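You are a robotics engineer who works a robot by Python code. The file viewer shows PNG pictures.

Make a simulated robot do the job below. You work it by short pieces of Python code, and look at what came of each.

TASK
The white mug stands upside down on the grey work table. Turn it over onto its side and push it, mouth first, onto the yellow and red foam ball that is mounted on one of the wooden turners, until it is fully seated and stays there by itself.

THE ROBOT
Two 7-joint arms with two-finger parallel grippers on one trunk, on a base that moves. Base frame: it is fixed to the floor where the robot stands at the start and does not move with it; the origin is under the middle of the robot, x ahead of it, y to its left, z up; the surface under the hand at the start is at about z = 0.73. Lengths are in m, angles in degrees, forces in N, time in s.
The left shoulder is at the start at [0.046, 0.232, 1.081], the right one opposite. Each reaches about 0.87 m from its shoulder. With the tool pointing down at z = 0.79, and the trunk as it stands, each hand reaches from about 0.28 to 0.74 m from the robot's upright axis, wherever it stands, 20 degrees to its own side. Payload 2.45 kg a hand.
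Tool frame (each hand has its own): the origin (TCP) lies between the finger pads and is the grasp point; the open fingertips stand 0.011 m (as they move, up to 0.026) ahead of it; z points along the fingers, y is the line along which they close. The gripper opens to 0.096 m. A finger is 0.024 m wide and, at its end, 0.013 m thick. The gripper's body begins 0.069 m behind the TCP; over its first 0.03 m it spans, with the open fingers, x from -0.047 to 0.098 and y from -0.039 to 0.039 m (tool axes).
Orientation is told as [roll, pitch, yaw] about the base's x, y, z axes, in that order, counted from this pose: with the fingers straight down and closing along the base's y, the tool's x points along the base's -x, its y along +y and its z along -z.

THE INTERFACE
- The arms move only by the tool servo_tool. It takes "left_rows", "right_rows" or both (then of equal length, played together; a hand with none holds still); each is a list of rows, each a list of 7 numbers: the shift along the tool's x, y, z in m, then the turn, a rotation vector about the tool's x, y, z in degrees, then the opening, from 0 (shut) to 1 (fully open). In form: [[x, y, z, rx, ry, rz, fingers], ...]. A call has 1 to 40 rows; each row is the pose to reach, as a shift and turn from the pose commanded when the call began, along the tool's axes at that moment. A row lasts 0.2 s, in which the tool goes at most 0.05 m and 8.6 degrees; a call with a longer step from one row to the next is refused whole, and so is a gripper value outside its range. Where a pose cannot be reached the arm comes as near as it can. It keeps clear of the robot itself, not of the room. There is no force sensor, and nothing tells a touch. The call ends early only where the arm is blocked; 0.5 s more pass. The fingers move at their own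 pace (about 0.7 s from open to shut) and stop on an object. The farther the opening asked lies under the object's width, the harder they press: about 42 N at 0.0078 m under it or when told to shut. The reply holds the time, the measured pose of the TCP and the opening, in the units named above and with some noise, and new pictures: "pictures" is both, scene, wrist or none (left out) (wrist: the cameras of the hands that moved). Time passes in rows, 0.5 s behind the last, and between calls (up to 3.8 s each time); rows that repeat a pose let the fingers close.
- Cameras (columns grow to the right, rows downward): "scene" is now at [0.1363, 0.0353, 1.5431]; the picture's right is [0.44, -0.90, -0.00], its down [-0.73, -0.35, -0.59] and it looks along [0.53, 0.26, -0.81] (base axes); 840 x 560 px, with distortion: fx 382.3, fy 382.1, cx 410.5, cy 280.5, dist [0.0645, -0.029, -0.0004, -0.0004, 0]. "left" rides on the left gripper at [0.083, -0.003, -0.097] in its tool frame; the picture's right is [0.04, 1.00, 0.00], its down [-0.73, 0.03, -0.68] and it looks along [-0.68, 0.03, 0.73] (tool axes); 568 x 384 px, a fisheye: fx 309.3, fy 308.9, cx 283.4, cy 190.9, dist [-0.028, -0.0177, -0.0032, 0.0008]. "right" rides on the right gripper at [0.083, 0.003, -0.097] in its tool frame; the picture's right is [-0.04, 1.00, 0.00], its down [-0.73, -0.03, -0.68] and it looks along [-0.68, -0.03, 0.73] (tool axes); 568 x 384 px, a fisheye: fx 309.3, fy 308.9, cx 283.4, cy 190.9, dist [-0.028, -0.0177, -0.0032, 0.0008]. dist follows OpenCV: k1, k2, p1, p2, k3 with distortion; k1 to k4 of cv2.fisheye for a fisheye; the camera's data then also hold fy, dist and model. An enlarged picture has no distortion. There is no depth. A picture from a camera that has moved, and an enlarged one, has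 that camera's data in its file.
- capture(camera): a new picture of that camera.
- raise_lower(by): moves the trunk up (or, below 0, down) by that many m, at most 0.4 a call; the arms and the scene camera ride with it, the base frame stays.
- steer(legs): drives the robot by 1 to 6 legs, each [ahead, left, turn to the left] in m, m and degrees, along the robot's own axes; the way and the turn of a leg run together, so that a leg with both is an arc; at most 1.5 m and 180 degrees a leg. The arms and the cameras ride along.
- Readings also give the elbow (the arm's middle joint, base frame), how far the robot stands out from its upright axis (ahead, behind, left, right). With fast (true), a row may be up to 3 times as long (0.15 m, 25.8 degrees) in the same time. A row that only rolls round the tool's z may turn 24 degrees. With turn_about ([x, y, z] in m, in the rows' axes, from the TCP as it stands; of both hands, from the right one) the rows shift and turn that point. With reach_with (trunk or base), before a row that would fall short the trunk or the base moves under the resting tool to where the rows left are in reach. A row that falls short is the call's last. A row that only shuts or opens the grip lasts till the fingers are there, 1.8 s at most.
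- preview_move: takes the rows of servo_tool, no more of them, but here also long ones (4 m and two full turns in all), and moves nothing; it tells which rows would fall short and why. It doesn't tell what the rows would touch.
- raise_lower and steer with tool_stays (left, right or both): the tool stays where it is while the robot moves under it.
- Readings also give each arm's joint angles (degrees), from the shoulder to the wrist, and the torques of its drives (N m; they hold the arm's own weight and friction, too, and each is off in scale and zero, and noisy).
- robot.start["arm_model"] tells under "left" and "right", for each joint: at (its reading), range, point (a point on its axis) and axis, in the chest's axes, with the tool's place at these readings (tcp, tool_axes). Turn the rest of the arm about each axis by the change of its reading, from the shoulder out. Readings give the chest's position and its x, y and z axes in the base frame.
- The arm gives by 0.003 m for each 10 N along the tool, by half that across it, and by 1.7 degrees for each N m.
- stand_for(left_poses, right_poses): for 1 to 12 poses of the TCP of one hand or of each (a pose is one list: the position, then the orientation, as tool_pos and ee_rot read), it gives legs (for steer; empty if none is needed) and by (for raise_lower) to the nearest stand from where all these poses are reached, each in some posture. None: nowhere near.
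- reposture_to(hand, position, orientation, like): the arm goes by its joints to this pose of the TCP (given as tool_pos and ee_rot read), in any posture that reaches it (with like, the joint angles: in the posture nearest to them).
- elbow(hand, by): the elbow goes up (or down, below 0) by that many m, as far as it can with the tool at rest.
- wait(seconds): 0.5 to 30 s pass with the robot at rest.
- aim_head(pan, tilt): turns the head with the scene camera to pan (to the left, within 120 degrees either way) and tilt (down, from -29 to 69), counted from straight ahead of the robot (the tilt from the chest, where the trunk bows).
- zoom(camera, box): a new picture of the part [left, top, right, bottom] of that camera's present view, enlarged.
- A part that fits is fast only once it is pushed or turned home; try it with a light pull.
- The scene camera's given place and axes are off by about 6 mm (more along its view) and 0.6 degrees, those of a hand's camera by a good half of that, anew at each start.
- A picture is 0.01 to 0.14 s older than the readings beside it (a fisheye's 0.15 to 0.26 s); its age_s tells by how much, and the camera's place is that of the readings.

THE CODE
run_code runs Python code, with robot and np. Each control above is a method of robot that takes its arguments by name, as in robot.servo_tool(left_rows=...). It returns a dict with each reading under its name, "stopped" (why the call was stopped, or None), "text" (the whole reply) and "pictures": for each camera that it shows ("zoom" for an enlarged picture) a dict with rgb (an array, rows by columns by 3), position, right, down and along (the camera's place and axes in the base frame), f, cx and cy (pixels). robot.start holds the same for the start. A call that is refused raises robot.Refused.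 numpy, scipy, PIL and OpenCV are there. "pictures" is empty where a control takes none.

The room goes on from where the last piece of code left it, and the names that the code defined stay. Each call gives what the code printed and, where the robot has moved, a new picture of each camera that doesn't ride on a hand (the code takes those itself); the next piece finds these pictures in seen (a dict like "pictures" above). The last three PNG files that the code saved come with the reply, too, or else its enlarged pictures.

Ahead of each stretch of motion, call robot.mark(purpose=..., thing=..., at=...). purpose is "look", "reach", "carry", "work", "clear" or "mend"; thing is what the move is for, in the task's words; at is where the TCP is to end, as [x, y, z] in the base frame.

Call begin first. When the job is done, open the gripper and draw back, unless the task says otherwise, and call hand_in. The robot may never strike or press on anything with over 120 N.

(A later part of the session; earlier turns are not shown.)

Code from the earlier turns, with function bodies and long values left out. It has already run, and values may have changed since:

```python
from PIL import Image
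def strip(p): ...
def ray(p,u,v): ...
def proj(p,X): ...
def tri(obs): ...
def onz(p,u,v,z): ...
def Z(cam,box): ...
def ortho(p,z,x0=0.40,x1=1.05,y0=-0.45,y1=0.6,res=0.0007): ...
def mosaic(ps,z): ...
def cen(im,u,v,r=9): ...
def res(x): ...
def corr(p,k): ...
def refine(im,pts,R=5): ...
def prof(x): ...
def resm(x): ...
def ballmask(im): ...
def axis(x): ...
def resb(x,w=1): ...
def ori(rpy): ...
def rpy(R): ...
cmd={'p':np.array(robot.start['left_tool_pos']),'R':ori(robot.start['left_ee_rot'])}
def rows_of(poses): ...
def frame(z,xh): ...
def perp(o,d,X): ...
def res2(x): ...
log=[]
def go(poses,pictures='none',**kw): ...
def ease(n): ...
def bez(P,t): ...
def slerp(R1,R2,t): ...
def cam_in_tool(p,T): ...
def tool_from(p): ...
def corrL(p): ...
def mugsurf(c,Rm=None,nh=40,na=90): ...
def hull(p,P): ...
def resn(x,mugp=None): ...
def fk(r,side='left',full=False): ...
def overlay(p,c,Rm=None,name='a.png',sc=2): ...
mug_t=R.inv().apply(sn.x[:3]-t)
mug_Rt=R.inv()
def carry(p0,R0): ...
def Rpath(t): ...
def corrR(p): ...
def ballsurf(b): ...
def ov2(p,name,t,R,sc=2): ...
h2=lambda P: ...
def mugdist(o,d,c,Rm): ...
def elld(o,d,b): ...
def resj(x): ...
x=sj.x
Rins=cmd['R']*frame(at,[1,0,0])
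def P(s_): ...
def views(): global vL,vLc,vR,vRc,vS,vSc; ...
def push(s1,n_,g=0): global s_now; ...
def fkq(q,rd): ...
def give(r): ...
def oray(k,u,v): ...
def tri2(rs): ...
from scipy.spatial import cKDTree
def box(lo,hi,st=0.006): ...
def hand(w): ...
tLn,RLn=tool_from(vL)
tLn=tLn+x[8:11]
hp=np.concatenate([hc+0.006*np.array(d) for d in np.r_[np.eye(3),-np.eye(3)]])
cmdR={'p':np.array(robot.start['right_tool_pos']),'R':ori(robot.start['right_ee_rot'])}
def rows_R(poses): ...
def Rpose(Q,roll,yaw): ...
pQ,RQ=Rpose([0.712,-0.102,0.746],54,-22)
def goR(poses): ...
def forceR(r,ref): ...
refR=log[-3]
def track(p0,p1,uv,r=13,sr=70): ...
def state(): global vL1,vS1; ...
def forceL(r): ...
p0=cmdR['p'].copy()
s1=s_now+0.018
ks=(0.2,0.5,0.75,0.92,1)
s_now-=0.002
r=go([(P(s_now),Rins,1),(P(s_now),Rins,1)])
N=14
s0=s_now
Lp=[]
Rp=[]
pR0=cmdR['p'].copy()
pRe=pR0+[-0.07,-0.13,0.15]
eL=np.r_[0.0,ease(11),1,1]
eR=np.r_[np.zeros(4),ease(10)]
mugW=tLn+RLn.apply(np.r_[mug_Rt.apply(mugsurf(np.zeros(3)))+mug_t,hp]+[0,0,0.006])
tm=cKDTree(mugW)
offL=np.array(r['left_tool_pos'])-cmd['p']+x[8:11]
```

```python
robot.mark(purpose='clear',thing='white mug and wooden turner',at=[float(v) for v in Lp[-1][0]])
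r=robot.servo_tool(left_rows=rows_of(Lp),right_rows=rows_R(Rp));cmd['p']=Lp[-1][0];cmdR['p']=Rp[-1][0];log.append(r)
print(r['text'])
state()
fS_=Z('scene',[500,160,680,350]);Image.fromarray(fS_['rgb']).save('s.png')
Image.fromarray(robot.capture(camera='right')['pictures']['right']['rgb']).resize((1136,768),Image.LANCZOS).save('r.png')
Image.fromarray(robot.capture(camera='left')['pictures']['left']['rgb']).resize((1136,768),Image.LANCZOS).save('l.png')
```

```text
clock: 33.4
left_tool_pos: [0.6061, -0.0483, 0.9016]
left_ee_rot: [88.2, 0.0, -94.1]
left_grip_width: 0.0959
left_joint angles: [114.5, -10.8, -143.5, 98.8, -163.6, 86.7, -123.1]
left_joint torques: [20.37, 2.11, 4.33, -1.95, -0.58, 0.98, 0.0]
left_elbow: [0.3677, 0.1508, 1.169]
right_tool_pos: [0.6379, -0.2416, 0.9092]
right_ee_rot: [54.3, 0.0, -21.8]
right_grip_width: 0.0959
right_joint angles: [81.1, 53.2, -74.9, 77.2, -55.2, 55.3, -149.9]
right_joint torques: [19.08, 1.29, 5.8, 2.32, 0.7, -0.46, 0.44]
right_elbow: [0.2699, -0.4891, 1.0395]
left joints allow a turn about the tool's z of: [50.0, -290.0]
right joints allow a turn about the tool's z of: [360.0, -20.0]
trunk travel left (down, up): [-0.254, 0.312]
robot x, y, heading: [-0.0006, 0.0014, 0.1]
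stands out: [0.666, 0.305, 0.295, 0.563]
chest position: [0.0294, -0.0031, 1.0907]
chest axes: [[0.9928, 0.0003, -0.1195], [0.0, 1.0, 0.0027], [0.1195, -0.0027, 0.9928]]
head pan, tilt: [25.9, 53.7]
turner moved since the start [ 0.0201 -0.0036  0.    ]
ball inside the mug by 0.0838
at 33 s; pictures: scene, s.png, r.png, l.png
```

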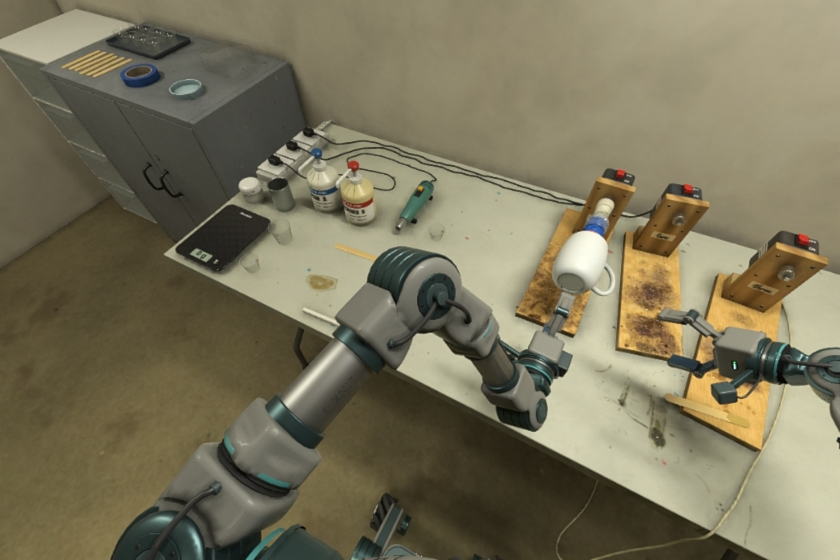

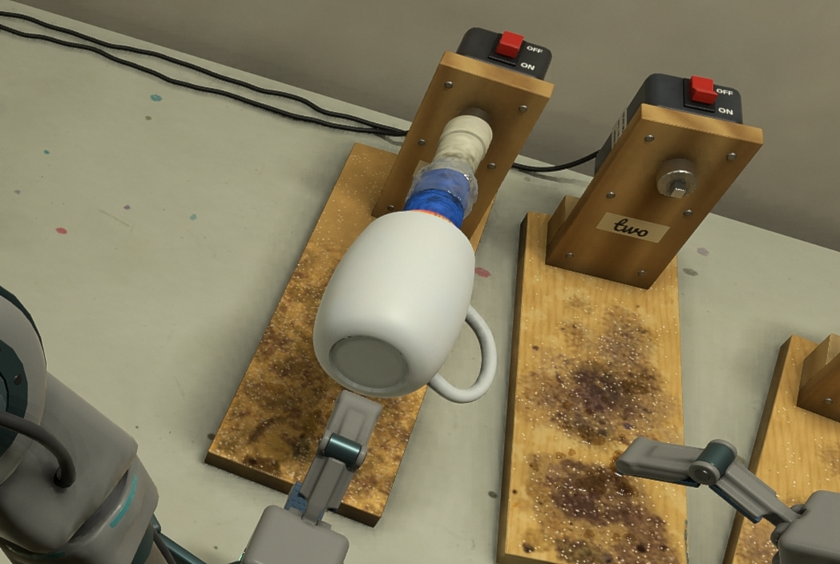

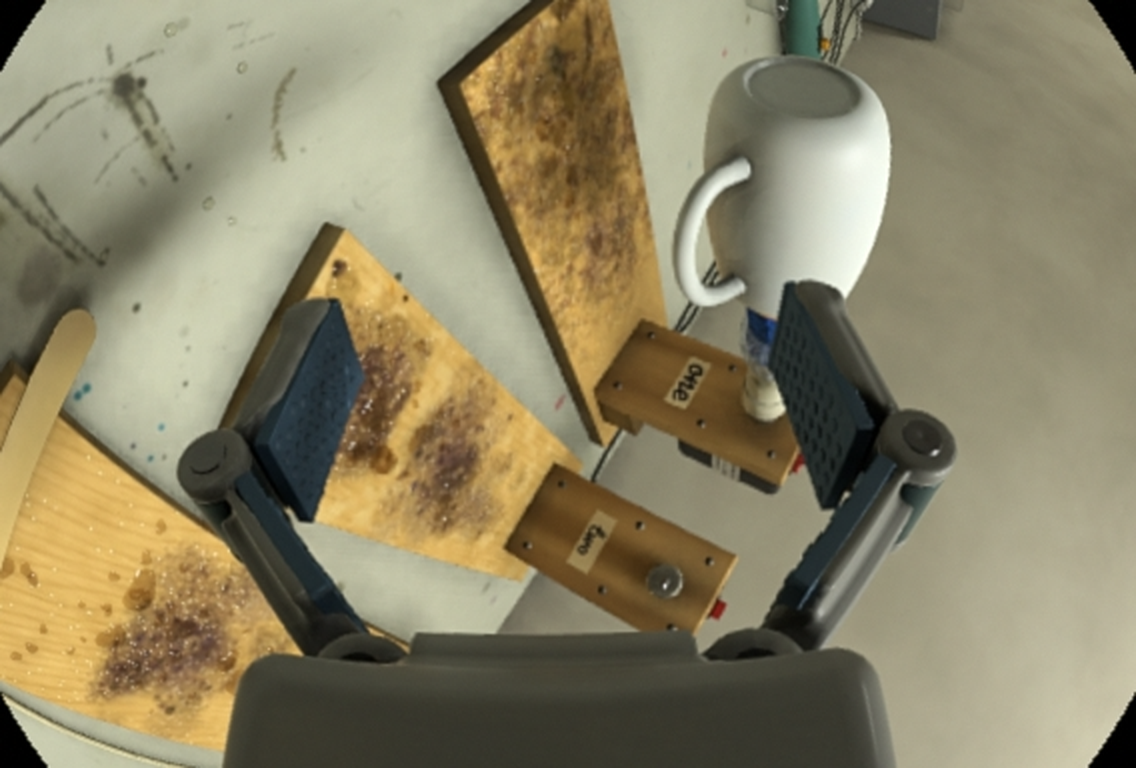

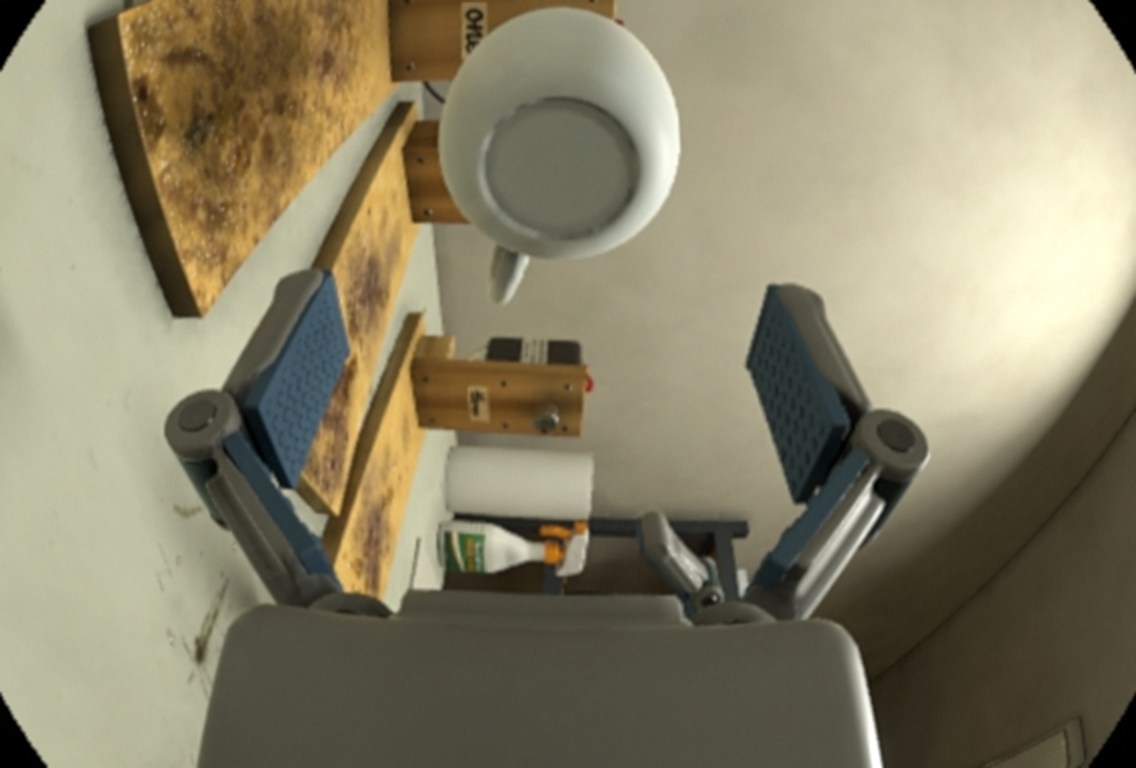

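```python
state()
Image.fromarray(Z('right',[300,15,470,215])['rgb']).save('r.png')
Image.fromarray(robot.capture(camera='scene')['pictures']['scene']['rgb']).save('l.png')
```

```text
turner moved since the start [ 0.0201 -0.0036  0.    ]
ball inside the mug by 0.0838
at 33 s; pictures: s.png, r.png, l.png
```

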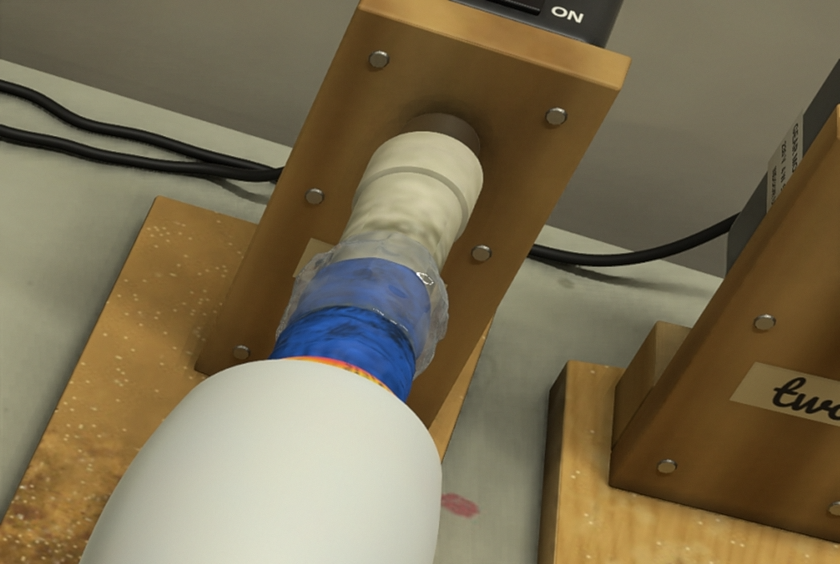

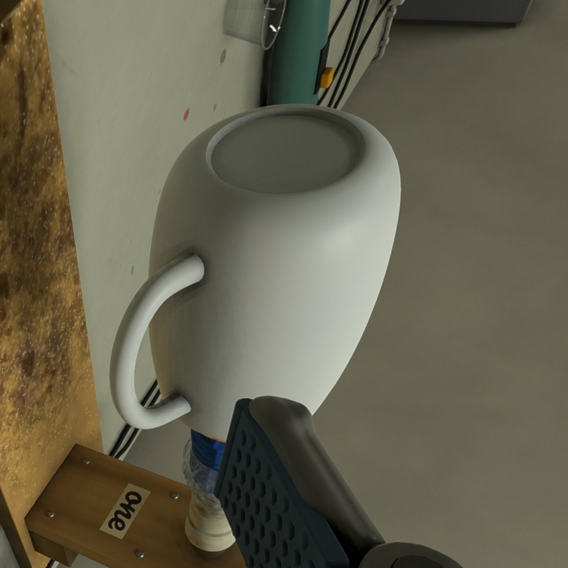

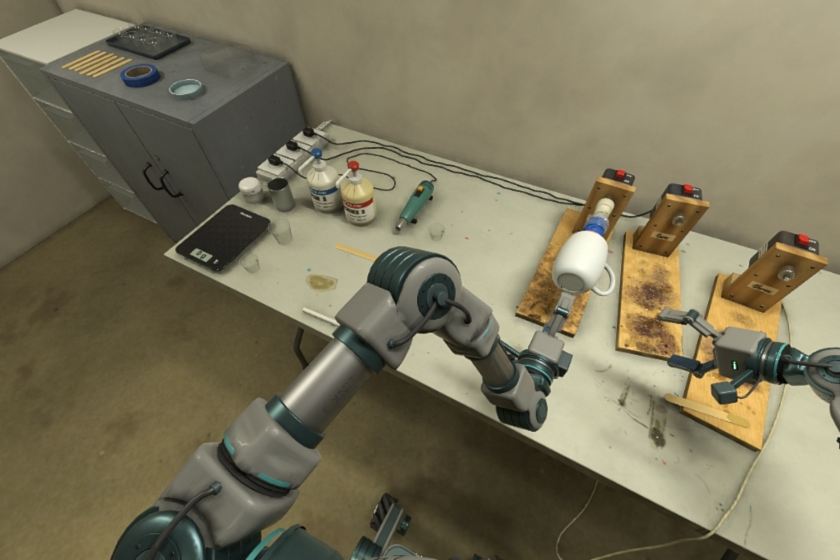

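Request:
hand_in()

```text
Handed in.
```

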